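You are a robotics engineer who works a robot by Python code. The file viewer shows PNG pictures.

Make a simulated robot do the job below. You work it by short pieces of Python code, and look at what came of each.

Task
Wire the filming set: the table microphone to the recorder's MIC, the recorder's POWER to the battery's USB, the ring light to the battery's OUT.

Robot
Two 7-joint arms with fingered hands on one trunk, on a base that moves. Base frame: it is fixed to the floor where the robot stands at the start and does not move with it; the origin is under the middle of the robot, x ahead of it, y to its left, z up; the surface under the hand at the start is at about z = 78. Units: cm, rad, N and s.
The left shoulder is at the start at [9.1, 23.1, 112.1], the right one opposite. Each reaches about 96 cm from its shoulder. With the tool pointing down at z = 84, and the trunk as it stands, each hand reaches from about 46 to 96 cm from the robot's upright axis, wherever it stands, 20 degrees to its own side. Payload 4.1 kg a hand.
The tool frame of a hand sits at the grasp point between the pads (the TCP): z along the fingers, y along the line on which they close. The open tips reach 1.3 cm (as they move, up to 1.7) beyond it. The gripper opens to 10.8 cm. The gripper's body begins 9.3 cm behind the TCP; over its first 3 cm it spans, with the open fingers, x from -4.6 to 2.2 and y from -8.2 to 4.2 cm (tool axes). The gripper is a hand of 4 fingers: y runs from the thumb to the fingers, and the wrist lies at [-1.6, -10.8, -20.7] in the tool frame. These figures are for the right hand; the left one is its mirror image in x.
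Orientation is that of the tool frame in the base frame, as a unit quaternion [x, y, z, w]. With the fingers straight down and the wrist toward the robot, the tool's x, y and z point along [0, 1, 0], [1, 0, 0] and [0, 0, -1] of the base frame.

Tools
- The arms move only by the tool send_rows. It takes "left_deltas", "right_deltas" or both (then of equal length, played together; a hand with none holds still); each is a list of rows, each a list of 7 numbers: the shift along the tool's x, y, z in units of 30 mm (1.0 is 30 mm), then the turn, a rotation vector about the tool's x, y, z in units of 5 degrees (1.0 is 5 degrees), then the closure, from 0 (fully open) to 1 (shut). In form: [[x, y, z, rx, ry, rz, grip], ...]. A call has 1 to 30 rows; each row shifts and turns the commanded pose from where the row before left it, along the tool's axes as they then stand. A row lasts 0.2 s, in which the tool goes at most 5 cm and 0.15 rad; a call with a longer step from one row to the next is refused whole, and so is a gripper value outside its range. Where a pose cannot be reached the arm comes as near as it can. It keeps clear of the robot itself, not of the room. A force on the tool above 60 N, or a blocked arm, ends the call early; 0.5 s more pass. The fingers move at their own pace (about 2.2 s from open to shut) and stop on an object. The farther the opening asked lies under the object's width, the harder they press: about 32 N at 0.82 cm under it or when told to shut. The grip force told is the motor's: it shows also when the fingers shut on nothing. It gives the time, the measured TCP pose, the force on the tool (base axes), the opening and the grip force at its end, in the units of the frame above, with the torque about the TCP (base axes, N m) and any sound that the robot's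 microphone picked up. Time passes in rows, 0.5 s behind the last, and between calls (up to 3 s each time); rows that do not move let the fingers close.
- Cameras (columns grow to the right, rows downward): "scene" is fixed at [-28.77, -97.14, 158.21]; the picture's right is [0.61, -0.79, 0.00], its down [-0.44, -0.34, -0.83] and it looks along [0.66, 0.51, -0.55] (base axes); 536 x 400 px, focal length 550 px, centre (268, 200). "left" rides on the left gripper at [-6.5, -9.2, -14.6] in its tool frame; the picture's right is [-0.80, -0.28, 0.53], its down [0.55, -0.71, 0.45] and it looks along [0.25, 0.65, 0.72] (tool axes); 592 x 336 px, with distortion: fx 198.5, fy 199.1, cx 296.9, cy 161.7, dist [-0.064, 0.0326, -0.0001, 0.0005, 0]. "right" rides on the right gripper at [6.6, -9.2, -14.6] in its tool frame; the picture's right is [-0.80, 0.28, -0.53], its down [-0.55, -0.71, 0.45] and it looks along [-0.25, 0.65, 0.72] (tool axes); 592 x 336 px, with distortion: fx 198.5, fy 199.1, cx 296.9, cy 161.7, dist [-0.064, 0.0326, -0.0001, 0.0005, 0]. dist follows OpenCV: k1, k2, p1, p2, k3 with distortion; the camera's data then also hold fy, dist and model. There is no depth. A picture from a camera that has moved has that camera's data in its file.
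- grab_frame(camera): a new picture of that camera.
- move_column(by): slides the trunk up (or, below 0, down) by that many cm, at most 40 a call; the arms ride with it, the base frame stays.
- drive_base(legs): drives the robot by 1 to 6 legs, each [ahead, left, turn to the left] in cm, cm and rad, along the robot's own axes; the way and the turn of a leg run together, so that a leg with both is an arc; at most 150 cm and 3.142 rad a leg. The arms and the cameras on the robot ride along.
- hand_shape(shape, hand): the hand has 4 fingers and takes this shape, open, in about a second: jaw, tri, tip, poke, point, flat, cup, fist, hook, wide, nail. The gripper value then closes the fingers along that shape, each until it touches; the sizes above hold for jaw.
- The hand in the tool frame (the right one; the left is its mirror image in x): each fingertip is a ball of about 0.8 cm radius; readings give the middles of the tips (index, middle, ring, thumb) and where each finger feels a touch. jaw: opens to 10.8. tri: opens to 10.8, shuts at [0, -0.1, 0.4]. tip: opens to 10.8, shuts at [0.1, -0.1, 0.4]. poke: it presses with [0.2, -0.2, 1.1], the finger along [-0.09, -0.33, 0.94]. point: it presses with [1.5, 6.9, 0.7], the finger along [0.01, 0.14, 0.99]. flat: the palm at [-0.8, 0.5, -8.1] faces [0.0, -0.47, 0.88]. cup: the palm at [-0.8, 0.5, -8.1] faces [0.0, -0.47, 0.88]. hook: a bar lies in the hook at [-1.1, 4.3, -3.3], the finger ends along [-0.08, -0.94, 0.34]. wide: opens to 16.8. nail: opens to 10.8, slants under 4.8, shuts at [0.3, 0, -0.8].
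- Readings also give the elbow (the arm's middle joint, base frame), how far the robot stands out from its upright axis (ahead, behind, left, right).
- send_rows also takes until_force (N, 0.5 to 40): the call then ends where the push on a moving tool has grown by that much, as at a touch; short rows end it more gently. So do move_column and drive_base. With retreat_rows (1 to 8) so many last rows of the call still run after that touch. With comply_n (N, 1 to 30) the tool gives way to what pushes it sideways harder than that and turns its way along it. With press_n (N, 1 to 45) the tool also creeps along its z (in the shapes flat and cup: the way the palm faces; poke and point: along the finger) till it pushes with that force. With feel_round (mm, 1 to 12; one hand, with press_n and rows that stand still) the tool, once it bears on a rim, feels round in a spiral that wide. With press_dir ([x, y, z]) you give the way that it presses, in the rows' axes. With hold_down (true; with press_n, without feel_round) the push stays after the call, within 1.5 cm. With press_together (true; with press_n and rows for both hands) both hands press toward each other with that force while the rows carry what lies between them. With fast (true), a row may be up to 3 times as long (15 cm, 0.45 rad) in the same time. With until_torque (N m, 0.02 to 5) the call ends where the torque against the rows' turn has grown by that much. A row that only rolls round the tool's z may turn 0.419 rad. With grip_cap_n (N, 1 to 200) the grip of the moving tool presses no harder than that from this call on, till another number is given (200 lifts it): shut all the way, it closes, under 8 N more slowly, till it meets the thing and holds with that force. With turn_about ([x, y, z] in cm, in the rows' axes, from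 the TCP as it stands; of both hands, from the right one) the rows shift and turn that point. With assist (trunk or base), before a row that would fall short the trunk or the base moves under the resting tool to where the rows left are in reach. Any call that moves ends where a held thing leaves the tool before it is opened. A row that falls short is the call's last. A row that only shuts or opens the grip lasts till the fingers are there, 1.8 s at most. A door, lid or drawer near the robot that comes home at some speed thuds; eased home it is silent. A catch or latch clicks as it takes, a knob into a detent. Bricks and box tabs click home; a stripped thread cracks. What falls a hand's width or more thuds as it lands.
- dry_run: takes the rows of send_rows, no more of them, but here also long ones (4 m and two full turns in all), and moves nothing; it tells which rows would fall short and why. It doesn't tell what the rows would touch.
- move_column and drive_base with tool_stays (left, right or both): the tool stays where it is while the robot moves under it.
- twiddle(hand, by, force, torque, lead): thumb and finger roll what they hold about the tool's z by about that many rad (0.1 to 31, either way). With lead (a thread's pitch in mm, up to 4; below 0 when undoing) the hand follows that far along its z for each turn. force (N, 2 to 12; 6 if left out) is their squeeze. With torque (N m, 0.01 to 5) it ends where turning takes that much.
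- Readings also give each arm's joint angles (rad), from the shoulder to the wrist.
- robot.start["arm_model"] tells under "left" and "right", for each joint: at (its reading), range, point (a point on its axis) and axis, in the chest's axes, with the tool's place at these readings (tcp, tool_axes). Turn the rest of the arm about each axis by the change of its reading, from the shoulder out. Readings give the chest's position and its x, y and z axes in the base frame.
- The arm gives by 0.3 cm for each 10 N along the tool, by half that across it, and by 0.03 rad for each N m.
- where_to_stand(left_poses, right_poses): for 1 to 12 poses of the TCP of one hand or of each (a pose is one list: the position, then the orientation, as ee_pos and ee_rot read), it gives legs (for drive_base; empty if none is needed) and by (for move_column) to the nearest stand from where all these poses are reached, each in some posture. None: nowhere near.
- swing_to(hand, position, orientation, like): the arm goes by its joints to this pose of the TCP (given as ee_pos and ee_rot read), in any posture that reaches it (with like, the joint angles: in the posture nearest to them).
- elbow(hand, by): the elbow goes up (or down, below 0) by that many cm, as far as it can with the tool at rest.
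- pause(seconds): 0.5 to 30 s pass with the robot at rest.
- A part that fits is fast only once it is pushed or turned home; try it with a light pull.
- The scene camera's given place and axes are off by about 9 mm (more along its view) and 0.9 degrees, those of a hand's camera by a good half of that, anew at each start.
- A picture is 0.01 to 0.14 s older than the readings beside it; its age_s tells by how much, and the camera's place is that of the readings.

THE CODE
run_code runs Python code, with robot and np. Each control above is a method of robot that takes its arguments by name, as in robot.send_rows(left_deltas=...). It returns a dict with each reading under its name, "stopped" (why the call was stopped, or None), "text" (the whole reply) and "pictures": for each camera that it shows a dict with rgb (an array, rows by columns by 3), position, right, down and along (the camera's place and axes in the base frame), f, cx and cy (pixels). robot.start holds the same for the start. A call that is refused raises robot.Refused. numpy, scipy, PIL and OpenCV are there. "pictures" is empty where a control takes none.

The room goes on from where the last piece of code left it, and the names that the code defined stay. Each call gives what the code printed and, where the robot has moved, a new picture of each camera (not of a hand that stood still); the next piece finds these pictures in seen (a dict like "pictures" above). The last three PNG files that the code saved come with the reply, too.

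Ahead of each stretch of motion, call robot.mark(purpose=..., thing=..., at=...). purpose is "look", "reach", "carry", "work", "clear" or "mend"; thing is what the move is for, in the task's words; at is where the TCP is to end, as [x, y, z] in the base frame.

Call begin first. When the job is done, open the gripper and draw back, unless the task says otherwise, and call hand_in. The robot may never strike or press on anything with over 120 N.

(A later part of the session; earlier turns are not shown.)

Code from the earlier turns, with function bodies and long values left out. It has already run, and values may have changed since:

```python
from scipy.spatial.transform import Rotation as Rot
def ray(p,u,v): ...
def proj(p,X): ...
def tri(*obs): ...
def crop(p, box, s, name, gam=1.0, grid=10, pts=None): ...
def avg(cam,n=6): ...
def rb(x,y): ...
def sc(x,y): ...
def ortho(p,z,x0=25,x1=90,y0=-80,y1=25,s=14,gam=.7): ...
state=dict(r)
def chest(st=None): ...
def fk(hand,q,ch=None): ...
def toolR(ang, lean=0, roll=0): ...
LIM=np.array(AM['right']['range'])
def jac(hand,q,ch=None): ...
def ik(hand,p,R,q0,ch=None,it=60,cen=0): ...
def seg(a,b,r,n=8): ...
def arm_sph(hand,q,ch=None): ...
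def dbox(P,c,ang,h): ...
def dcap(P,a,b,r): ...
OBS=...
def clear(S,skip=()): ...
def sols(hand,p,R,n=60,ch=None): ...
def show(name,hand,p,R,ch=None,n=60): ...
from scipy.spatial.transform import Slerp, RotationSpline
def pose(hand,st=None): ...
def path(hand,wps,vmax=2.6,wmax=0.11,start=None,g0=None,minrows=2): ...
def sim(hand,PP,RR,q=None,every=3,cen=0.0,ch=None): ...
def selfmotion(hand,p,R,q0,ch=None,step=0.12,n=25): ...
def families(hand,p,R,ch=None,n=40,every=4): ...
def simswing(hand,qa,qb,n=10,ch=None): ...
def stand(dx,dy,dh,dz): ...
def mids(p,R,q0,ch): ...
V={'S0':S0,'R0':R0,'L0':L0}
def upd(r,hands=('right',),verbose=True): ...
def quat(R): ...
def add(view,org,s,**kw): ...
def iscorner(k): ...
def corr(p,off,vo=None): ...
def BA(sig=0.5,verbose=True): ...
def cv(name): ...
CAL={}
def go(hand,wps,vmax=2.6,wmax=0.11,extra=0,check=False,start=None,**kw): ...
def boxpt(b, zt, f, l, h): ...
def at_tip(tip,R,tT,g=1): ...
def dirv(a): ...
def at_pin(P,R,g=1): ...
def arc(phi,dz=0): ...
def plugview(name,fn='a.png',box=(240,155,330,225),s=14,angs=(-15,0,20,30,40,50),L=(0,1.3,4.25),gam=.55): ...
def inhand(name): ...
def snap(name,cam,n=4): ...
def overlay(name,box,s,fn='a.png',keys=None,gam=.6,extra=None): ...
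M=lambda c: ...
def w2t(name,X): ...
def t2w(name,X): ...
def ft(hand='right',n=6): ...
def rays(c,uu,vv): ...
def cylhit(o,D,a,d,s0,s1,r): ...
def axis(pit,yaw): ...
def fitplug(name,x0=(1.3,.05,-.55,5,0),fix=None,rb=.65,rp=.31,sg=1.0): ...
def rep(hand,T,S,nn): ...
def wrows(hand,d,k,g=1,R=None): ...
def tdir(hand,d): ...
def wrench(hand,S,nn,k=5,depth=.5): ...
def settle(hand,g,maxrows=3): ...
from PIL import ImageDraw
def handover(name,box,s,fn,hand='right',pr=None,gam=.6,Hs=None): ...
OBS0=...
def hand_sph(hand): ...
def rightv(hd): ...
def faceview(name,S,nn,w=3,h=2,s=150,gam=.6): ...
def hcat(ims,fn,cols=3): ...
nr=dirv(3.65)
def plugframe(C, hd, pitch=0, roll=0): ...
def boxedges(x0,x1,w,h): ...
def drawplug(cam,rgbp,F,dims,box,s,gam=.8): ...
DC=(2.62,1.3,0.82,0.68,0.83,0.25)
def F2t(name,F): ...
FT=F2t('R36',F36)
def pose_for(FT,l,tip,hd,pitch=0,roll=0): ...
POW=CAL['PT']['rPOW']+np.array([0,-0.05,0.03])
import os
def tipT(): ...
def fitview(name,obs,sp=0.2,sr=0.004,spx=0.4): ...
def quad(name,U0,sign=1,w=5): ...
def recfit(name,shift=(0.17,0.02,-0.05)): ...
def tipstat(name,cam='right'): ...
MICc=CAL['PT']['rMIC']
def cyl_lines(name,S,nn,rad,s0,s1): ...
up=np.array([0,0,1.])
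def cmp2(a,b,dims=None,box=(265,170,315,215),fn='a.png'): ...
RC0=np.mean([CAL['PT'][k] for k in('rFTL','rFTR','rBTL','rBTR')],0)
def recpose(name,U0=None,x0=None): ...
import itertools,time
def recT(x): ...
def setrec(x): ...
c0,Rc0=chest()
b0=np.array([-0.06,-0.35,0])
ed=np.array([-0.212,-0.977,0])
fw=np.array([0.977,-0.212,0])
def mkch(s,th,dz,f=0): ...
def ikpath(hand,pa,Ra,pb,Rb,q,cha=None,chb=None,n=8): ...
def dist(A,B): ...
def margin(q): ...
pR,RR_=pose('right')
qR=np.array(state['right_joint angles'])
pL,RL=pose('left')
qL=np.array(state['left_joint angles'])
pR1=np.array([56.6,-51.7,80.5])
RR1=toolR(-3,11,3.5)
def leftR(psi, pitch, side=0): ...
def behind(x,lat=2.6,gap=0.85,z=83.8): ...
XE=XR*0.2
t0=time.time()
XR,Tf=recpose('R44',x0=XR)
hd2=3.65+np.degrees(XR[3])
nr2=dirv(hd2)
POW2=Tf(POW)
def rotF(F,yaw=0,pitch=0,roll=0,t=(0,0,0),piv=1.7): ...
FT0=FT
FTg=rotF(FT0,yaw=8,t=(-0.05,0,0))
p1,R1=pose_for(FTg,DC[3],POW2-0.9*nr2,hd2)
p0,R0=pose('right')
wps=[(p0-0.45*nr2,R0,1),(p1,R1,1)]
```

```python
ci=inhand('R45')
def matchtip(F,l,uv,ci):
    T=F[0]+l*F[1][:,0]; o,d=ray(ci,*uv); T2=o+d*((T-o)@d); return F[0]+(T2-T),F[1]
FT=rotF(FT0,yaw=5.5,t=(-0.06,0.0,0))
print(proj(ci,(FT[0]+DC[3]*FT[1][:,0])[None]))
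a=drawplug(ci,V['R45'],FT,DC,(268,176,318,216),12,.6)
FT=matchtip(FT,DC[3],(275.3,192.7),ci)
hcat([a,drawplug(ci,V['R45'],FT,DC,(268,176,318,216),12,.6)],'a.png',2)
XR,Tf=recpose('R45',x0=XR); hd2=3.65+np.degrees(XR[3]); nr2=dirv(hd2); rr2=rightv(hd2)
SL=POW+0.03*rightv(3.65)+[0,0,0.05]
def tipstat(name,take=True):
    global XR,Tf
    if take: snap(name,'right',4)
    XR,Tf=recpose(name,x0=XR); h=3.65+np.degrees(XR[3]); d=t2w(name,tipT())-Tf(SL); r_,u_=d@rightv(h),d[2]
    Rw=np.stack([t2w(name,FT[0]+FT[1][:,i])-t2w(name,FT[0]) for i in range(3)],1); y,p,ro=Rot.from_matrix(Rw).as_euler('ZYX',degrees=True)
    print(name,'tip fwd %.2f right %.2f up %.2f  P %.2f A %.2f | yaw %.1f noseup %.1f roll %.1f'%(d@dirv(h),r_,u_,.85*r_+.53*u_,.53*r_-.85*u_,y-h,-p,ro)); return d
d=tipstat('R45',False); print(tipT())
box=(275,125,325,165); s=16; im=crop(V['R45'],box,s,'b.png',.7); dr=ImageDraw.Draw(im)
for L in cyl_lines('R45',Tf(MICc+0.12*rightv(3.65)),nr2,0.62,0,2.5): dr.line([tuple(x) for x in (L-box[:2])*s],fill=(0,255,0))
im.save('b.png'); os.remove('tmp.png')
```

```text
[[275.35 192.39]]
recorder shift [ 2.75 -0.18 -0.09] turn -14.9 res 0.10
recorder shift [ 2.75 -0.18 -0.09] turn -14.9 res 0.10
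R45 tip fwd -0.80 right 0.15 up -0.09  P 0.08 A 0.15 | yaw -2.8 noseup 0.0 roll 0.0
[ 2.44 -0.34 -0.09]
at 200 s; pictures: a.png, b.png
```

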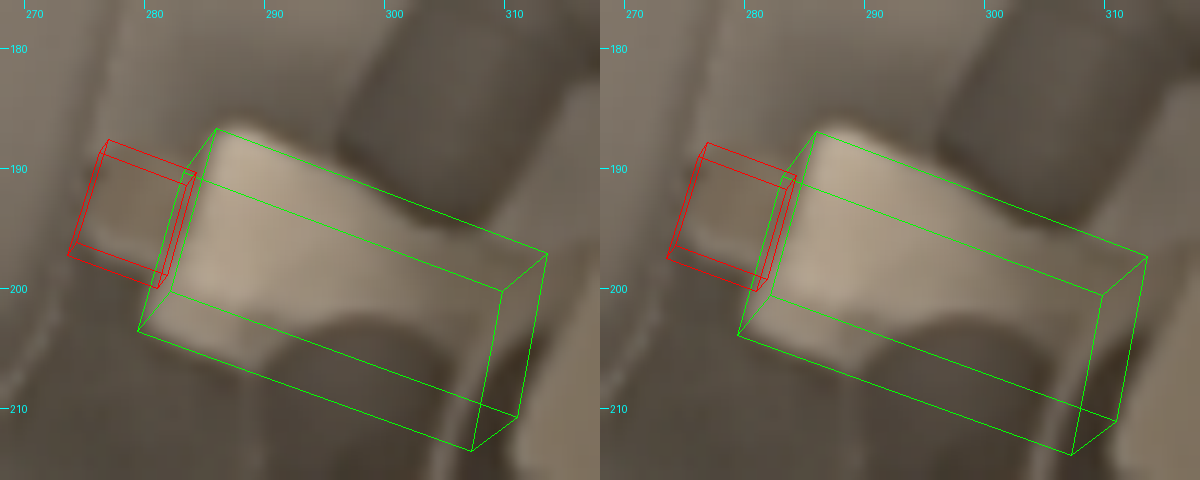

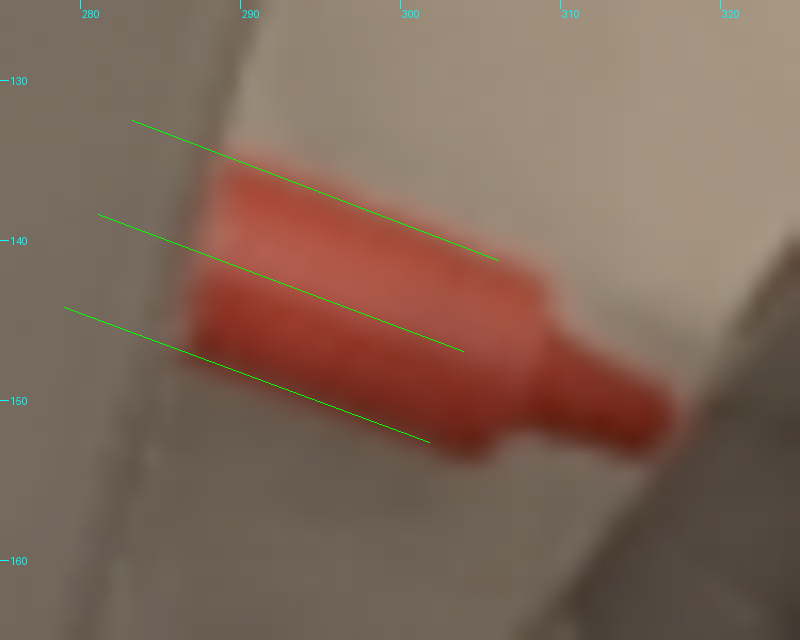

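```python
def nudge(dW,dyaw=0,dpitch=0,droll=0,hand='right',h=None):
    # target pose that moves the tip by dW and turns about it
    p,R=pose(hand); T=p+R@tipT(); h=hd2 if h is None else h
    Q=Rot.from_rotvec(np.radians(dyaw)*up+np.radians(dpitch)*rightv(h)+np.radians(droll)*dirv(h)).as_matrix(); R2=Q@R
    return T+dW-R2@tipT(),R2
p1,R1=nudge(0.65*nr2+(-0.21-0.15)*rr2+(0.34+0.09)*up,dyaw=3.5)
robot.mark(purpose='work',thing="USB-C plug into the recorder's POWER",at=list(map(float,p1+0.8*nr2)))
rows,_,_=path('right',[(p1,R1,1)],vmax=0.5,wmax=.05)
r=robot.send_rows(right_deltas=rows,grip_cap_n=24); upd(r,verbose=False)
r=robot.send_rows(right_deltas=[[0,0,0,0,0,0,1]]*5,press_n=2,press_dir=tdir('right',nr2)); upd(r)
d=tipstat('R46'); cmp2('R45','R46')
```

```text
t 202.6 stopped: None
right pos [ 59.76 -50.15  80.77] head -17.2 x [ 0.94 -0.29  0.18] z [ 0.19  0.01 -0.98] F [-0.4, 0.3, 0.7] T [0.01, 0.01, 0.02] w 0.86 ff 10.7
   q [ 0.46  0.87 -0.72  1.58  0.46 -1.78  2.49] ('mic', 5.0) ('rec', 1.4) elbow [24.79, -50.12, 105.19] tips [0.25, 1.08, -0.79] [0.07, -1.4, -0.94]
   | left_mean force: [0.11, -0.14, 0.08]
   | right_mean force: [-0.23, -0.15, -0.16]
   | right_touch: [[0.26, 0.62, -0.81], -, -, [0.28, -0.85, -0.95]]
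   | right joints allow a turn about the tool's z of: [0.698, -6.283]
recorder shift [ 2.8  -0.28 -0.03] turn -14.9 res 0.08
R46 tip fwd -0.04 right -0.26 up 0.30  P -0.07 A -0.39 | yaw 0.9 noseup -0.3 roll 0.1
at 203 s; pictures: scene, right, a.png
```

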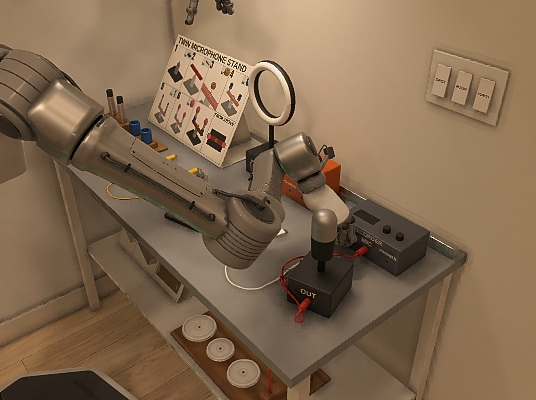

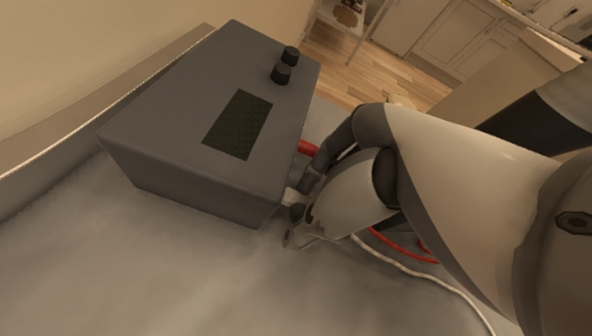

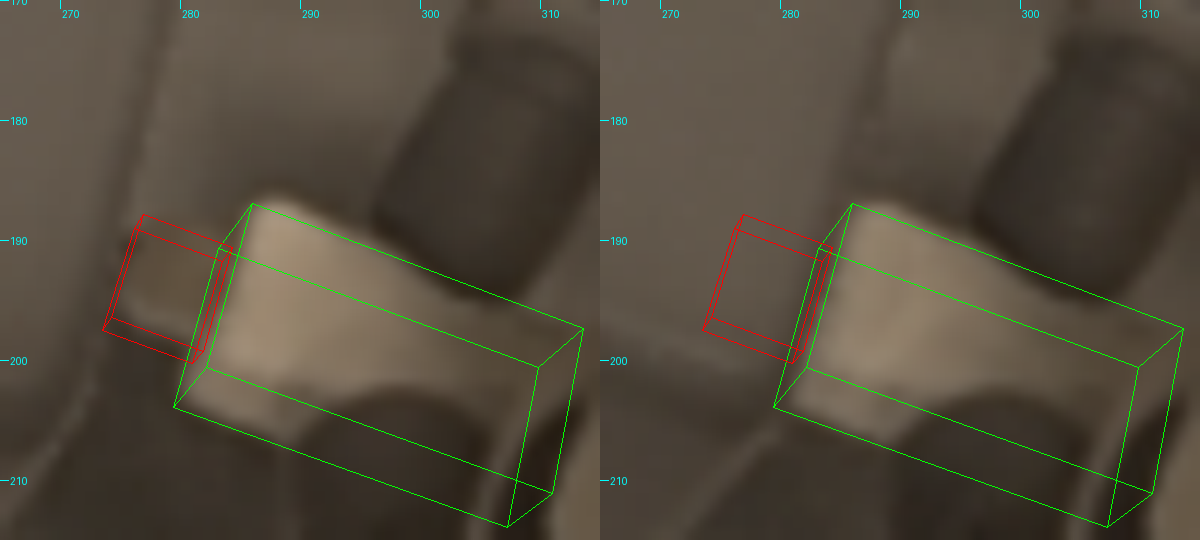

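```python
r=robot.send_rows(right_deltas=[[0,0,0,0,0,0,1]]*2+wrows('right',0.19*rr2-0.2*up,8)+[[0,0,0,0,0,0,1]]*3,press_n=2.5,press_dir=tdir('right',nr2)); upd(r)
d=tipstat('R47'); cmp2('R46','R47')
```

```text
t 205.7 stopped: None
right pos [ 59.87 -50.27  80.62] head -17.0 x [ 0.94 -0.29  0.19] z [ 0.2   0.01 -0.98] F [-2.5, 3.8, -0.4] T [-0.04, -0.02, 0.07] w 0.95 ff 23.9
   q [ 0.46  0.87 -0.72  1.58  0.46 -1.77  2.49] ('mic', 5.0) ('rec', 1.4) elbow [24.79, -50.12, 105.19] tips [0.33, 0.96, -0.83] [0.19, -1.35, -0.9]
   | left_mean force: [-0.08, 0.1, 0.1]
   | right_mean force: [-1.59, 2.93, -0.17]
   | right_touch: [[0.28, 0.65, -0.63], -, -, [0.22, -0.83, -0.61]]
   | right joints allow a turn about the tool's z of: [0.873, -6.283]
recorder shift [ 2.64 -0.18 -0.06] turn -14.9 res 0.12
R47 tip fwd 0.06 right -0.10 up 0.14  P -0.01 A -0.17 | yaw 1.0 noseup -0.3 roll 0.1
at 206 s; pictures: scene, a.png
```

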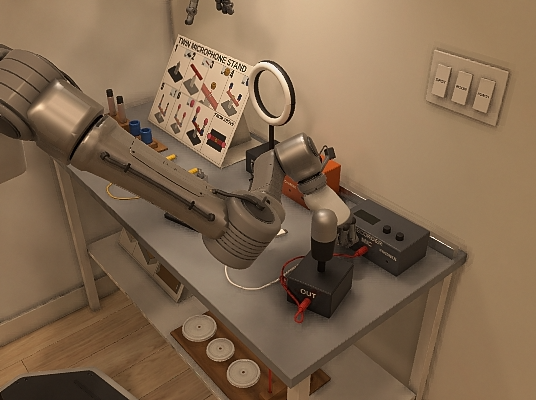

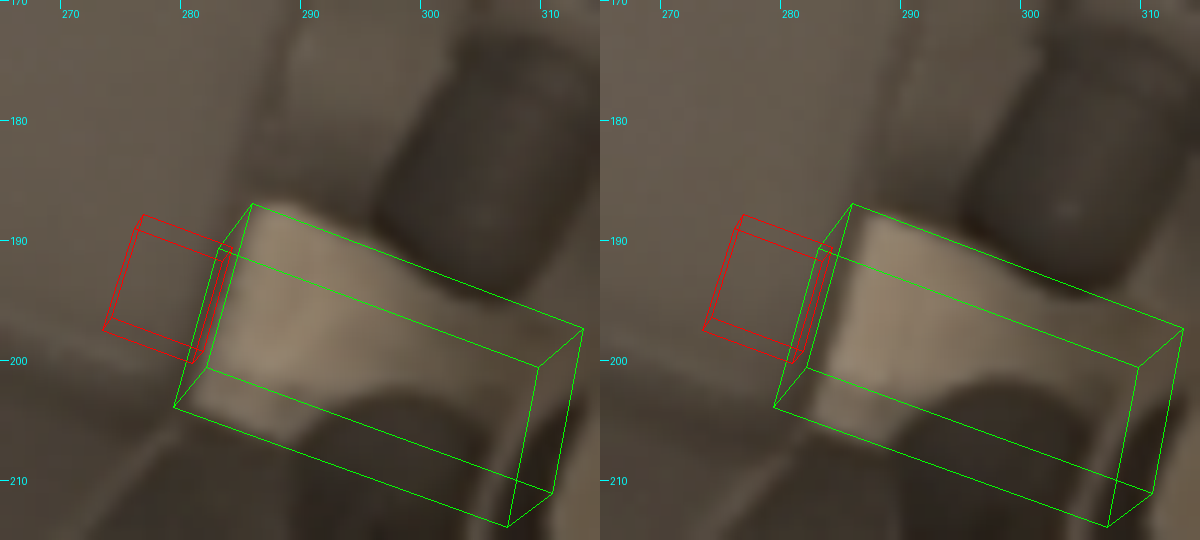

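```python
r=robot.send_rows(right_deltas=wrows('right',-0.12*rr2,3)+[[0,0,0,0,0,0,1]]*7,press_n=4.6,press_dir=tdir('right',nr2)); upd(r)
d=tipstat('R48'); cmp2('R47','R48')
wrench('right',pose('right')[0]+pose('right')[1]@tipT(),nr2,k=2,depth=0)
```

```text
t 208.2 stopped: None
right pos [ 59.94 -50.2   80.58] head -17.2 x [ 0.94 -0.29  0.18] z [ 0.19  0.01 -0.98] F [-5.6, 1.2, 0.6] T [0.0, 0.0, 0.01] w 0.94 ff 24.0
   q [ 0.46  0.86 -0.72  1.57  0.46 -1.77  2.49] ('mic', 5.0) ('rec', 1.2) elbow [24.9, -50.17, 104.86] tips [0.47, 1.11, -0.85] [0.19, -1.35, -0.9]
   | left_mean force: [-0.02, 0.23, 0.01]
   | right_mean force: [-4.26, 1.23, 0.38]
   | right_touch: [[0.2, 0.58, -0.69], -, -, [0.05, -0.79, -0.73]]
   | right joints allow a turn about the tool's z of: [0.873, -6.283]
recorder shift [ 2.71 -0.24 -0.06] turn -15.0 res 0.10
R48 tip fwd 0.14 right -0.14 up 0.15  P -0.04 A -0.20 | yaw 0.8 noseup -0.4 roll 0.0
F [-5.55  1.17  0.18] T(Ncm) [ 0.5 -5.5  4. ] touch [[[0.2, 0.53, -0.68], None, None, [0.1, -0.84, -0.84]], [[0.23, 0.57, -0.72], None, None, [0.07, -0.76, -0.86]]]
F fwd -5.7 right -0.1 up 0.2 | M about mouth: roll 1.6 tipdown -1.7 ccw 3.4
at 209 s; pictures: scene, a.png
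```

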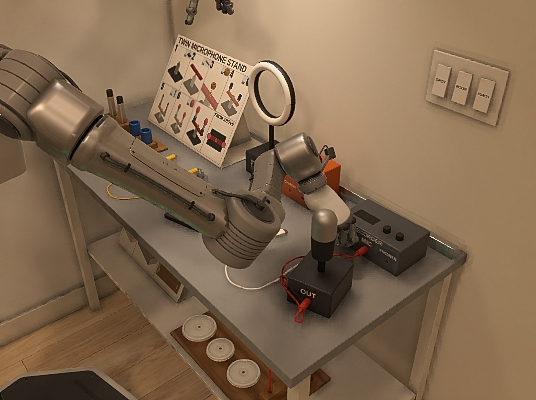

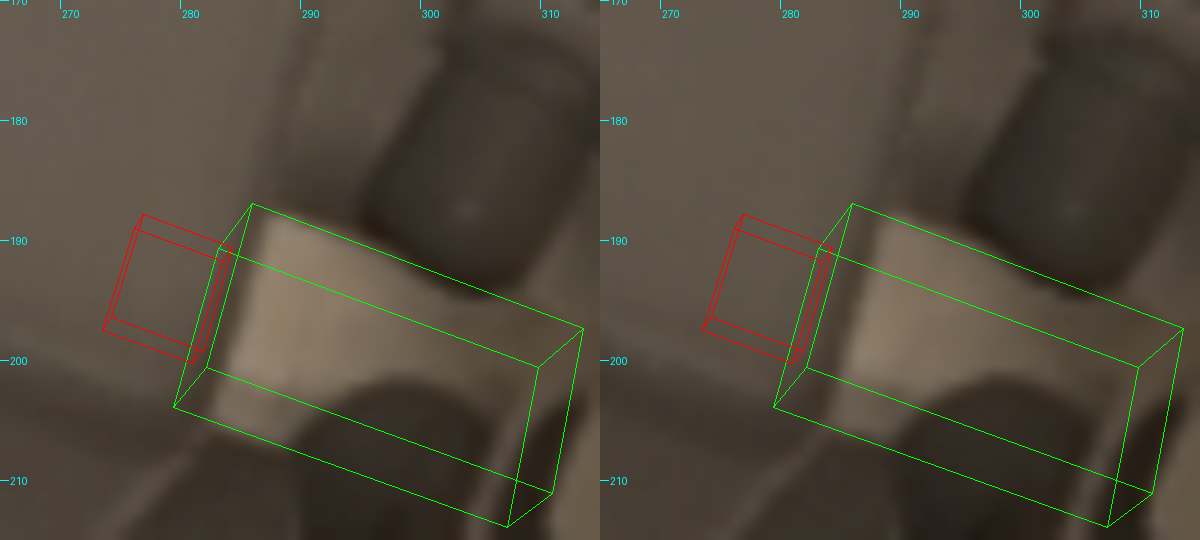

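```python
rs=[robot.grab_frame(camera='right') for _ in range(4)]
print(rs[0]['text']); print([x.get('right_torque') for x in rs],[x.get('time') for x in rs])
```

```text
taken
[None, None, None, None] [None, None, None, None]
at 209 s; pictures: none, as the robot has not moved
```

```python
wrench('right',pose('right')[0]+pose('right')[1]@tipT(),nr2,k=6,depth=0)
snap('R49','right',8); snap('S49','scene',8); d=tipstat('R49',False)
crop(V['R49'],(255,160,335,250),12,'a.png',.5)
crop(V['S49'],(325,215,385,270),18,'b.png',.6)
```

```text
F [-5.32  0.98  0.28] T(Ncm) [-0.5  -1.83  0.33] touch [[[0.16, 0.56, -0.78], None, None, [0.1, -0.76, -0.75]], [[0.26, 0.59, -0.72], None, None, [0.04, -0.73, -0.76]]]
F fwd -5.4 right 0.1 up 0.3 | M about mouth: roll -0.2 tipdown 1.8 ccw 0.0
recorder shift [ 2.71 -0.24 -0.06] turn -15.0 res 0.08
R49 tip fwd 0.14 right -0.15 up 0.15  P -0.05 A -0.21 | yaw 0.8 noseup -0.3 roll 0.0
at 212 s; pictures: scene, a.png, b.png
```

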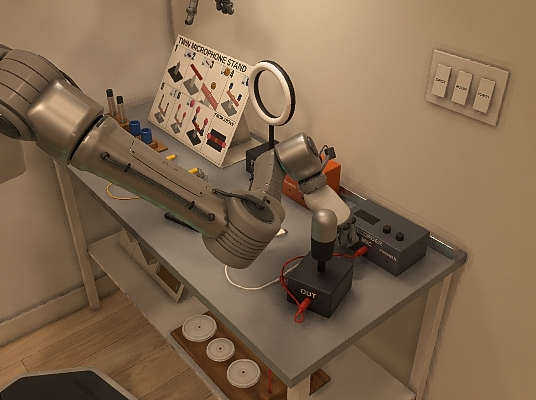

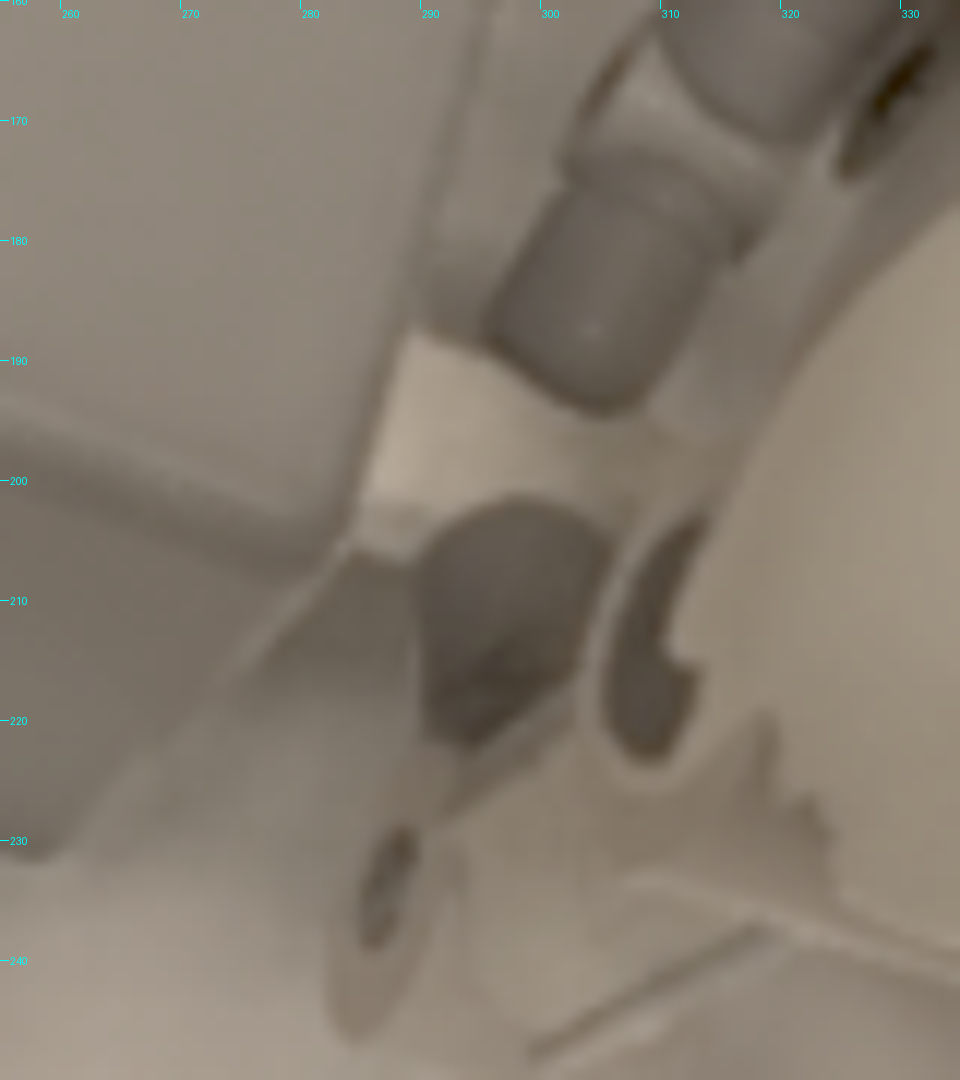

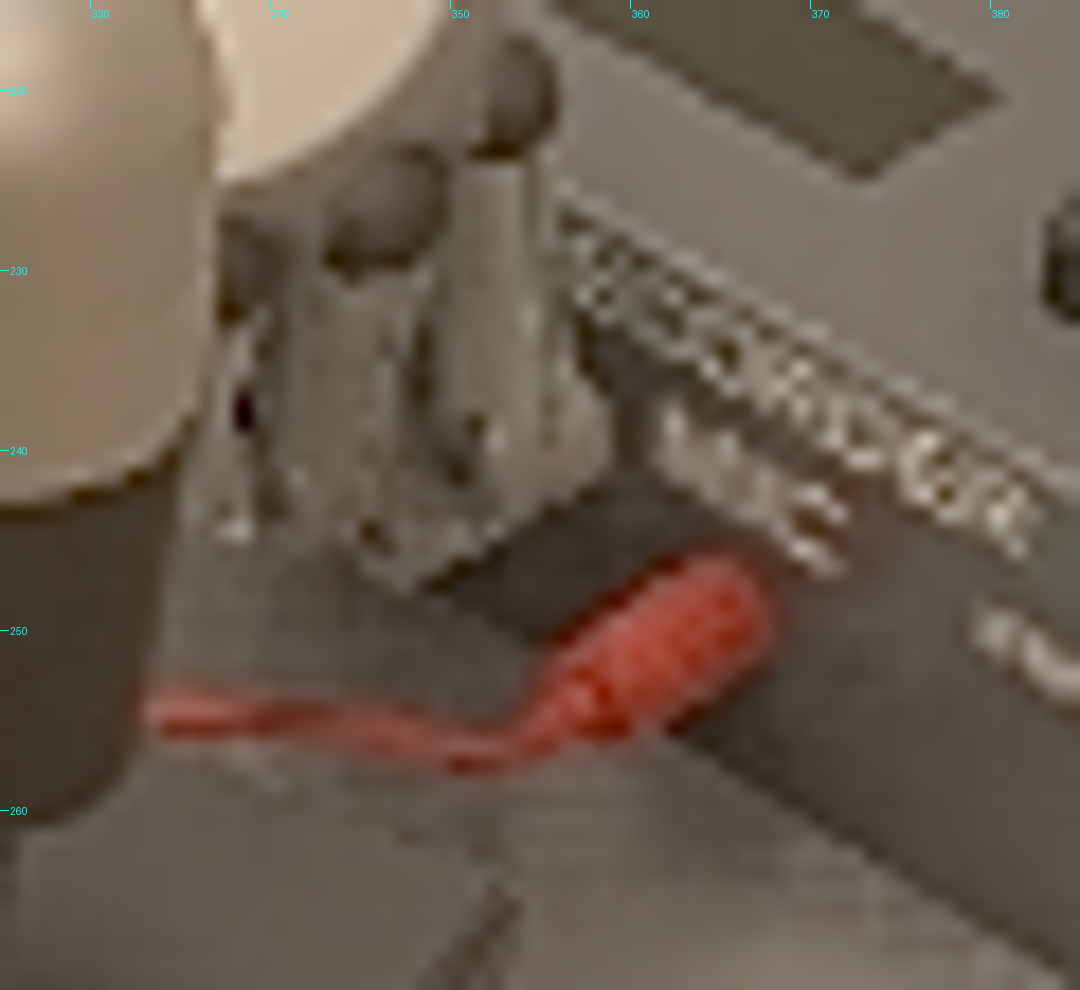

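```python
def lat(r,nn=None,hand='right'):
    nn=nr2 if nn is None else nn; F=np.array(r[hand+'_mean force']); print('   mean F fwd %.1f right %.1f up %.1f'%(F@nn,F@np.array([nn[1],-nn[0],0]),F[2]))
r=robot.send_rows(right_deltas=[[0,0,0,0,0,0,1]]*3+wrows('right',-0.15*rr2+0.17*up,5)+[[0,0,0,0,0,0,1]]*5,press_n=1.5,press_dir=tdir('right',nr2)); upd(r); lat(r)
d=tipstat('R50'); cmp2('R49','R50')
```

```text
t 215.3 stopped: None
right pos [ 60.11 -50.1   80.69] head -17.2 x [ 0.94 -0.29  0.18] z [ 0.19  0.01 -0.98] F [-1.8, 0.1, 0.1] T [0.01, 0.01, -0.03] w 0.87 ff 11.0
   q [ 0.46  0.86 -0.72  1.57  0.46 -1.78  2.49] ('mic', 5.0) ('rec', 1.2) elbow [25.16, -50.38, 104.87] tips [0.25, 1.11, -0.72] [0.1, -1.42, -0.92]
   | left_mean force: [-0.1, -0.19, -0.02]
   | right_mean force: [-1.73, -0.31, -0.07]
   | right_touch: [[0.21, 0.55, -0.8], -, -, [0.08, -0.79, -0.76]]
   | right joints allow a turn about the tool's z of: [0.873, -6.283]
   mean F fwd -1.6 right 0.6 up -0.1
recorder shift [ 2.56 -0.22 -0.07] turn -15.0 res 0.15
R50 tip fwd 0.17 right -0.30 up 0.29  P -0.10 A -0.41 | yaw 0.9 noseup -0.3 roll 0.2
at 215 s; pictures: scene, a.png
```

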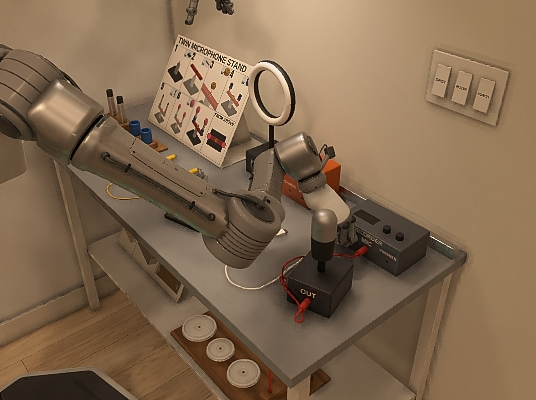

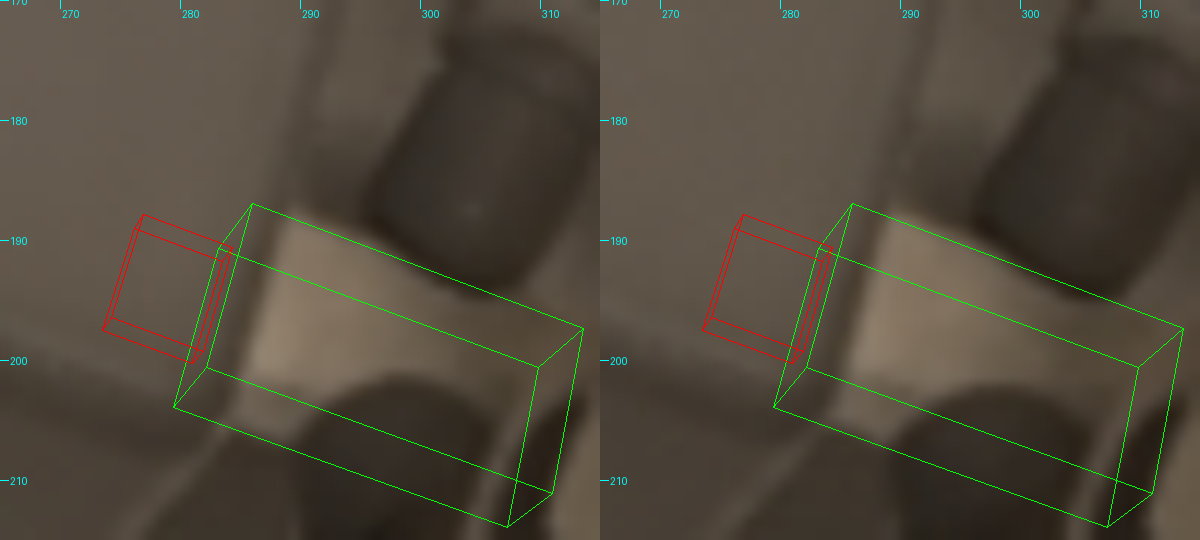

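```python
r=robot.send_rows(right_deltas=wrows('right',0.03*rr2,2)+[[0,0,0,0,0,0,1]]*8,press_n=5,press_dir=tdir('right',nr2)); upd(r); lat(r)
d=tipstat('R51'); cmp2('R50','R51')
```

```text
t 217.8 stopped: None
right pos [ 60.06 -50.2   80.77] head -17.2 x [ 0.94 -0.29  0.18] z [ 0.19  0.01 -0.98] F [-4.1, -0.9, 0.3] T [-0.04, 0.0, 0.02] w 0.88 ff 24.0
   q [ 0.46  0.86 -0.72  1.57  0.46 -1.78  2.49] ('mic', 4.9) ('rec', 1.1) elbow [25.16, -50.38, 104.87] tips [0.36, 1.18, -0.81] [0.1, -1.28, -0.95]
   | left_mean force: [0.22, 0.25, 0.07]
   | right_mean force: [-4.88, 0.37, 0.67]
   | right_touch: [[0.21, 0.68, -0.59], -, -, [-0.07, -0.69, -0.63]]
   | right joints allow a turn about the tool's z of: [0.873, -6.283]
   mean F fwd -4.9 right 0.6 up 0.7
recorder shift [ 2.68 -0.27 -0.02] turn -15.0 res 0.10
R51 tip fwd 0.22 right -0.24 up 0.32  P -0.04 A -0.40 | yaw 0.8 noseup -0.3 roll 0.0
at 218 s; pictures: scene, a.png
```

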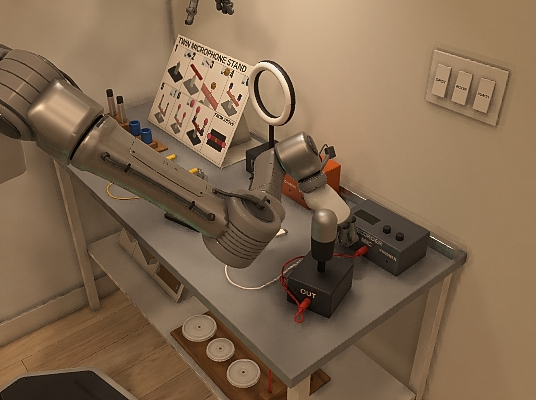

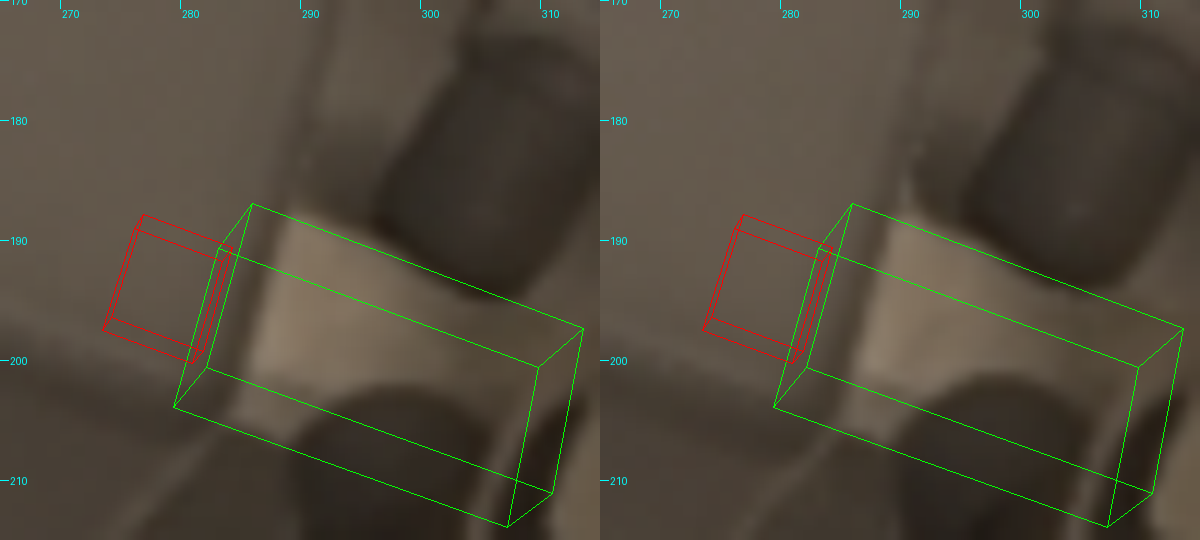

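```python
r=robot.send_rows(right_deltas=wrows('right',0.45*nr2+0.05*up+0.02*rr2,2)+[[0,0,0,0,0,0,1]]*2); upd(r); lat(r)
d=tipstat('R52'); cmp2('R51','R52')
```

```text
t 219.1 stopped: None
right pos [ 60.46 -50.12  80.71] head -17.1 x [ 0.94 -0.29  0.18] z [ 0.19  0.01 -0.98] F [-6.5, 1.9, 0.6] T [0.0, -0.03, 0.0] w 0.87 ff 23.6
   q [ 0.47  0.85 -0.72  1.55  0.46 -1.77  2.48] ('mic', 4.8) ('rec', 0.6) elbow [25.46, -49.85, 105.01] tips [0.36, 1.18, -0.81] [0.1, -1.28, -0.95]
   | left_mean force: [-0.03, 0.2, -0.05]
   | right_mean force: [-6.09, 1.72, 0.57]
   | right_touch: [[0.22, 0.71, -0.55], -, -, [-0.01, -0.75, -0.74]]
   | right joints allow a turn about the tool's z of: [0.873, -6.283]
   mean F fwd -6.3 right -0.5 up 0.6
recorder shift [ 2.88 -0.22  0.01] turn -16.1 res 0.10
R52 tip fwd 0.32 right -0.20 up 0.33  P 0.01 A -0.39 | yaw 2.1 noseup -0.4 roll -0.0
at 219 s; pictures: scene, right, a.png
```

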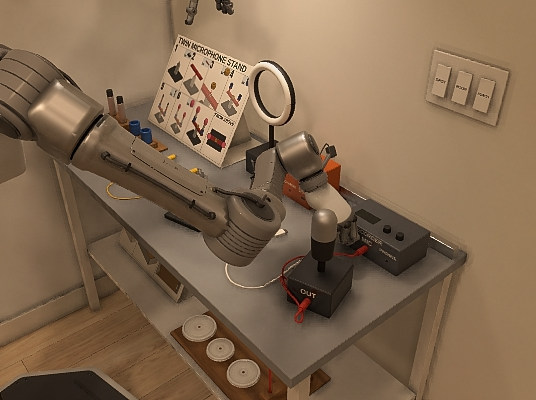

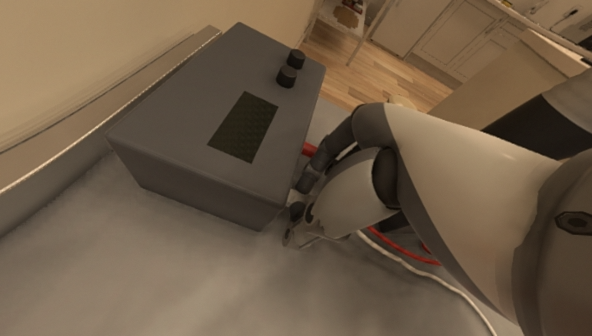

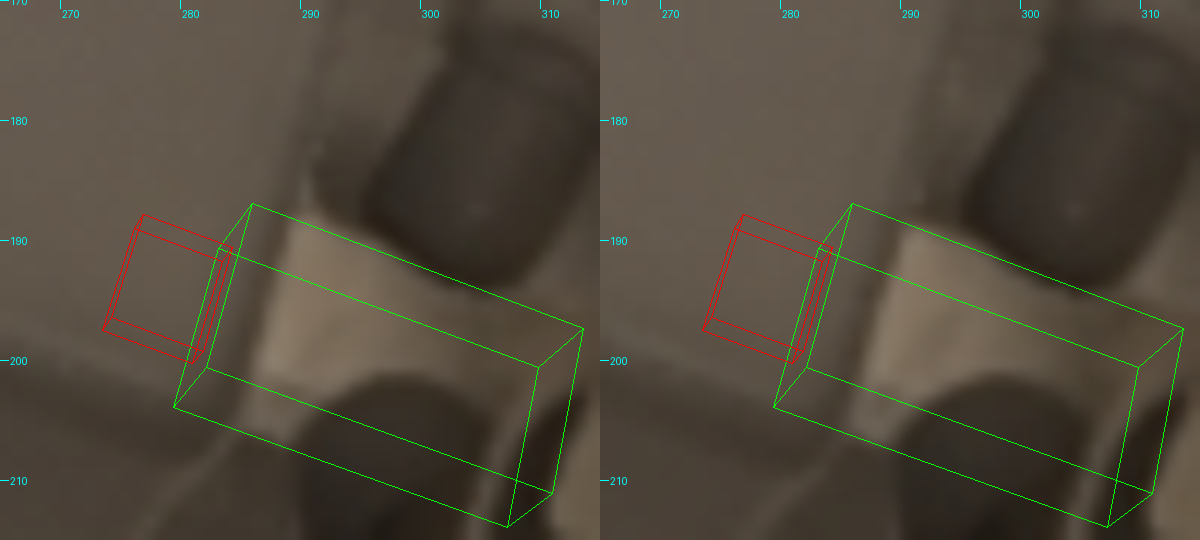

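```python
hd2=3.65+np.degrees(XR[3]); nr2=dirv(hd2); rr2=rightv(hd2)
p1,R1=nudge(0.5*nr2-0.1*rr2,dyaw=-2.5)
p0,R0=pose('right')
row=list(map(float,np.r_[R0.T@(p1-p0)/3,np.degrees(Rot.from_matrix(R0.T@R1).as_rotvec())/5,1]))
r=robot.send_rows(right_deltas=[row]+[[0,0,0,0,0,0,1]]*2); upd(r); lat(r)
d=tipstat('R53'); cmp2('R52','R53')
```

```text
t 220.2 stopped: None
right pos [ 60.93 -50.03  80.82] head -19.6 x [ 0.93 -0.33  0.18] z [ 0.19 -0.   -0.98] F [-4.7, 2.4, -0.3] T [-0.03, -0.03, 0.04] w 0.87 ff 24.2
   q [ 0.49  0.83 -0.71  1.52  0.46 -1.79  2.5 ] ('mic', 4.7) ('rec', 0.2) elbow [26.26, -49.38, 105.05] tips [0.36, 1.18, -0.81] [0.1, -1.28, -0.95]
   | left_mean force: [0.03, 0.29, -0.21]
   | right_mean force: [-5.35, 2.06, 0.2]
   | right_touch: [[0.2, 0.72, -0.61], -, -, [0.12, -0.65, -0.7]]
   | right joints allow a turn about the tool's z of: [0.873, -6.283]
   mean F fwd -5.7 right -0.9 up 0.2
recorder shift [ 2.73 -0.37 -0.21] turn -17.8 res 0.78
R53 tip fwd 0.86 right -0.29 up 0.52  P 0.03 A -0.60 | yaw 1.3 noseup -0.5 roll 0.0
at 220 s; pictures: scene, right, a.png
```

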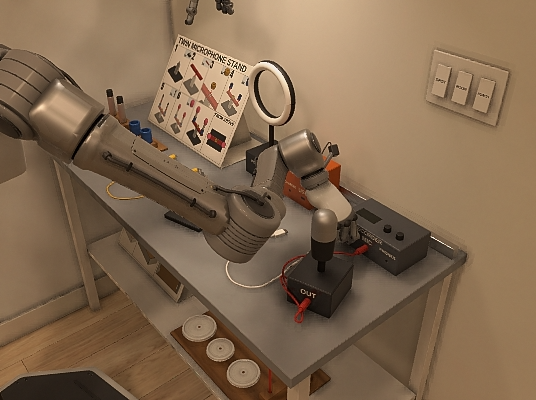

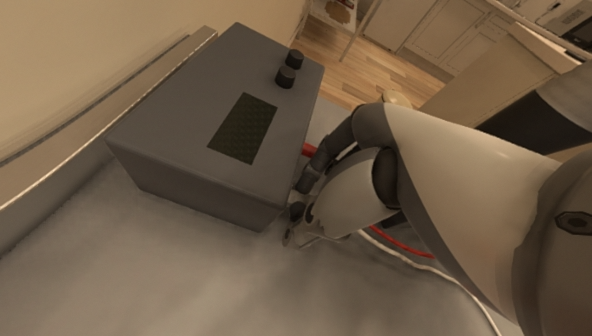

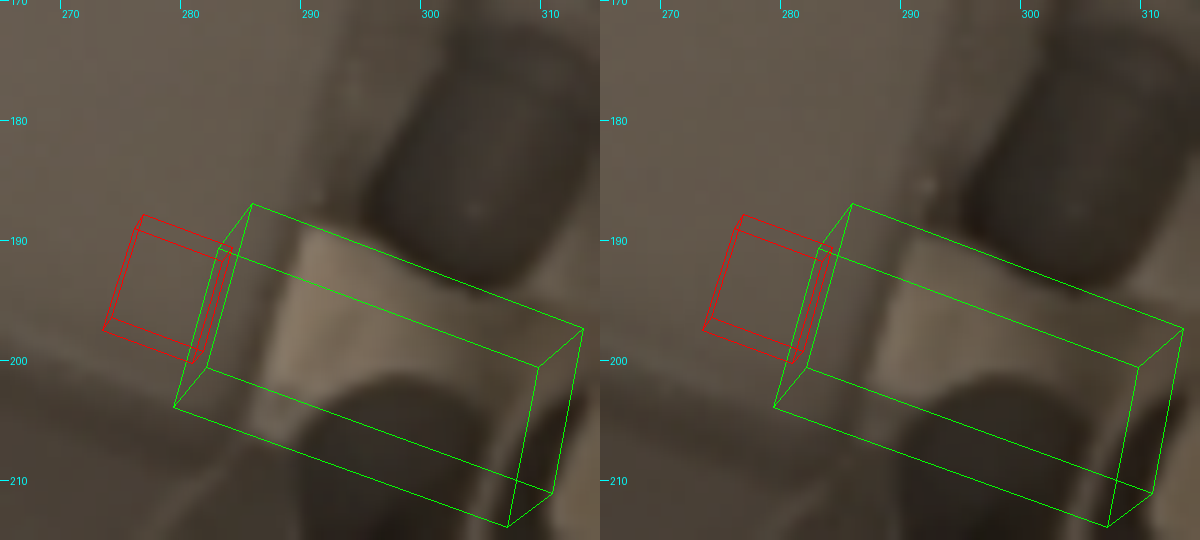

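```python
XR=np.array([3.2,-0.25,-0.03,np.radians(-18),0,0]); d=tipstat('R53',False); d=tipstat('R53',False); setrec(XR)
hd2=3.65+np.degrees(XR[3]); nr2=dirv(hd2); rr2=rightv(hd2)
pR,RR_=pose('right'); qR=np.array(state['right_joint angles']); c0,Rc0=chest()
def recpt(fwd,lat,z,x=None): return recT(XR if x is None else x)(np.r_[(CAL['PT']['rFTL']+lat*rightv(3.65)+fwd*nr)[:2],z])
print('behind',behind(XR),'top',recpt(8.5,2.5,85.6))
t0=time.time()
for s,th,dz in itertools.product((5,12,19),(-0.4,-0.55,-0.7),(-4,-10)):
    f=3
    q1,e1=ikpath('right',pR,RR_,pR,RR_,qR,lambda t:mkch(s*t,th*t,dz*t,f*t)); ch=mkch(s,th,dz,f)
    AR,HR=arm_sph('right',q1,ch); SR=np.vstack([AR,HR[:-2]]); cr=clear(AR)
    pLn=ch[0]+ch[1]@Rc0.T@(pL-c0); RLn=ch[1]@Rc0.T@RL
    out=[]
    for psi,pt in itertools.product((-65,-80,-95),(-10,5,20)):
        R=leftR(psi,pt); q2,e2=ikpath('left',pLn,RLn,behind(XR),R,qL,ch,n=4)
        if e2>.1: continue
        AL,HL=arm_sph('left',q2,ch); dd=dist(np.vstack([AL,HL[:-2]]),SR); cl=clear(AL)
        out.append((round(min(dd,cl[1]),1),round(dd,1),psi,pt,round(margin(q2),2),round(float(q2[3]),2),cl))
    print(s,th,dz,'R',q1[[1,3,5,6]],round(e1,1),cr,'| L',sorted(out)[::-1][:2])
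print(time.time()-t0)
```

```text
recorder shift [ 3.23 -0.41 -0.03] turn -17.8 res 0.10
R53 tip fwd 0.35 right -0.16 up 0.38  P 0.07 A -0.40 | yaw 1.3 noseup -0.5 roll 0.0
recorder shift [ 3.23 -0.41 -0.03] turn -17.8 res 0.10
R53 tip fwd 0.35 right -0.16 up 0.38  P 0.07 A -0.40 | yaw 1.3 noseup -0.5 roll 0.0
behind [ 74.25 -53.21  83.8 ] top [ 71.39 -52.39  85.6 ]
5 -0.4 -4 R [ 0.37  1.29 -1.87  2.44] 0.0 ('mic', 4.4) | L []
5 -0.4 -10 R [ 0.41  1.41 -2.    2.42] 0.0 ('mic', 3.4) | L []
5 -0.55 -4 R [ 0.17  1.08 -1.78  2.39] 0.0 ('mic', 6.2) | L []
5 -0.55 -10 R [ 0.22  1.21 -1.9   2.37] 0.0 ('mic', 5.0) | L [(0.2, 0.2, -80, 20, 0.01, 0.36, ('wall', 3.2))]
5 -0.7 -4 R [-0.05  0.8  -1.64  2.32] 0.0 ('mic', 8.7) | L [(2.3, 2.9, -80, 20, 0.11, 0.55, ('wall', 2.3)), (0.6, 0.6, -65, 20, 0.19, 0.73, ('wall', 4.2))]
5 -0.7 -10 R [ 0.01  0.97 -1.78  2.32] 0.0 ('mic', 7.1) | L [(2.3, 3.2, -80, 20, 0.09, 0.72, ('wall', 2.3)), (0.5, 0.6, -65, 20, 0.02, 0.87, ('ring', 0.5))]
12 -0.4 -4 R [ 0.25  1.25 -1.92  2.5 ] 0.0 ('mic', 2.9) | L []
12 -0.4 -10 R [ 0.37  1.41 -1.99  2.63] 0.0 ('mic', 0.3) | L [(-0.9, -0.9, -80, 20, 0.04, 0.26, ('wall', 3.2))]
12 -0.55 -4 R [ 0.05  1.02 -1.81  2.45] 0.0 ('mic', 4.8) | L [(2.2, 2.2, -80, 20, 0.18, 0.52, ('wall', 2.5)), (0.6, 0.6, -65, 20, 0.13, 0.72, ('wall', 4.6))]
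12 -0.55 -10 R [ 0.1   1.16 -1.95  2.44] 0.0 ('mic', 3.5) | L [(2.5, 2.5, -80, 20, 0.14, 0.7, ('wall', 2.5)), (-0.5, 2.0, -95, 20, 0.12, 0.25, ('wall', -0.5))]
12 -0.7 -4 R [-0.18  0.72 -1.66  2.38] 0.0 ('mic', 7.8) | L [(0.9, 4.6, -80, 20, 0.08, 0.77, ('wall', 0.9)), (0.6, 0.6, -65, 20, 0.68, 0.97, ('ring', 2.7))]
12 -0.7 -10 R [-0.11  0.9  -1.81  2.38] 0.0 ('mic', 5.8) | L [(1.0, 4.6, -80, 20, 0.07, 0.91, ('wall', 1.0)), (0.6, 0.6, -65, 20, 0.2, 1.07, ('ring', 1.0))]
19 -0.4 -4 R [ 0.11  1.15 -1.94  2.57] 0.0 ('mic', 1.8) | L [(0.7, 0.7, -80, 20, 0.08, 0.38, ('wall', 2.8)), (0.3, 0.3, -65, 20, 0.06, 0.66, ('bathandle', 5.1))]
19 -0.4 -10 R [ 0.26  1.34 -1.98  2.77] 0.0 ('mic', -1.1) | L [(1.4, 1.4, -80, 20, 0.14, 0.61, ('wall', 2.6))]
19 -0.55 -4 R [-0.09  0.9  -1.82  2.51] 0.0 ('mic', 4.1) | L [(1.2, 3.5, -80, 20, 0.09, 0.71, ('wall', 1.2)), (0.6, 0.6, -65, 20, 0.31, 0.91, ('wall', 3.8))]
19 -0.55 -10 R [-0.04  1.05 -1.96  2.5 ] 0.0 ('mic', 2.5) | L [(1.6, 3.7, -80, 20, 0.2, 0.88, ('wall', 1.6)), (-0.7, 2.5, -95, 5, 0.1, 0.53, ('wall', -0.7))]
19 -0.7 -4 R [-0.36  0.49 -1.61  2.42] 0.0 ('mic', 8.1) | L [(0.6, 0.6, -65, 20, 0.67, 1.13, ('ring', 2.6)), (0.2, 5.3, -80, 20, 0.07, 0.92, ('wall', 0.2))]
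19 -0.7 -10 R [-0.26  0.76 -1.8   2.43] 0.0 ('mic', 5.3) | L [(0.6, 0.6, -65, 20, 0.5, 1.21, ('ring', 1.9)), (0.5, 5.3, -80, 20, 0.14, 1.05, ('wall', 0.5))]
10.441112518310547
at 220 s; pictures: none, as the robot has not moved
```

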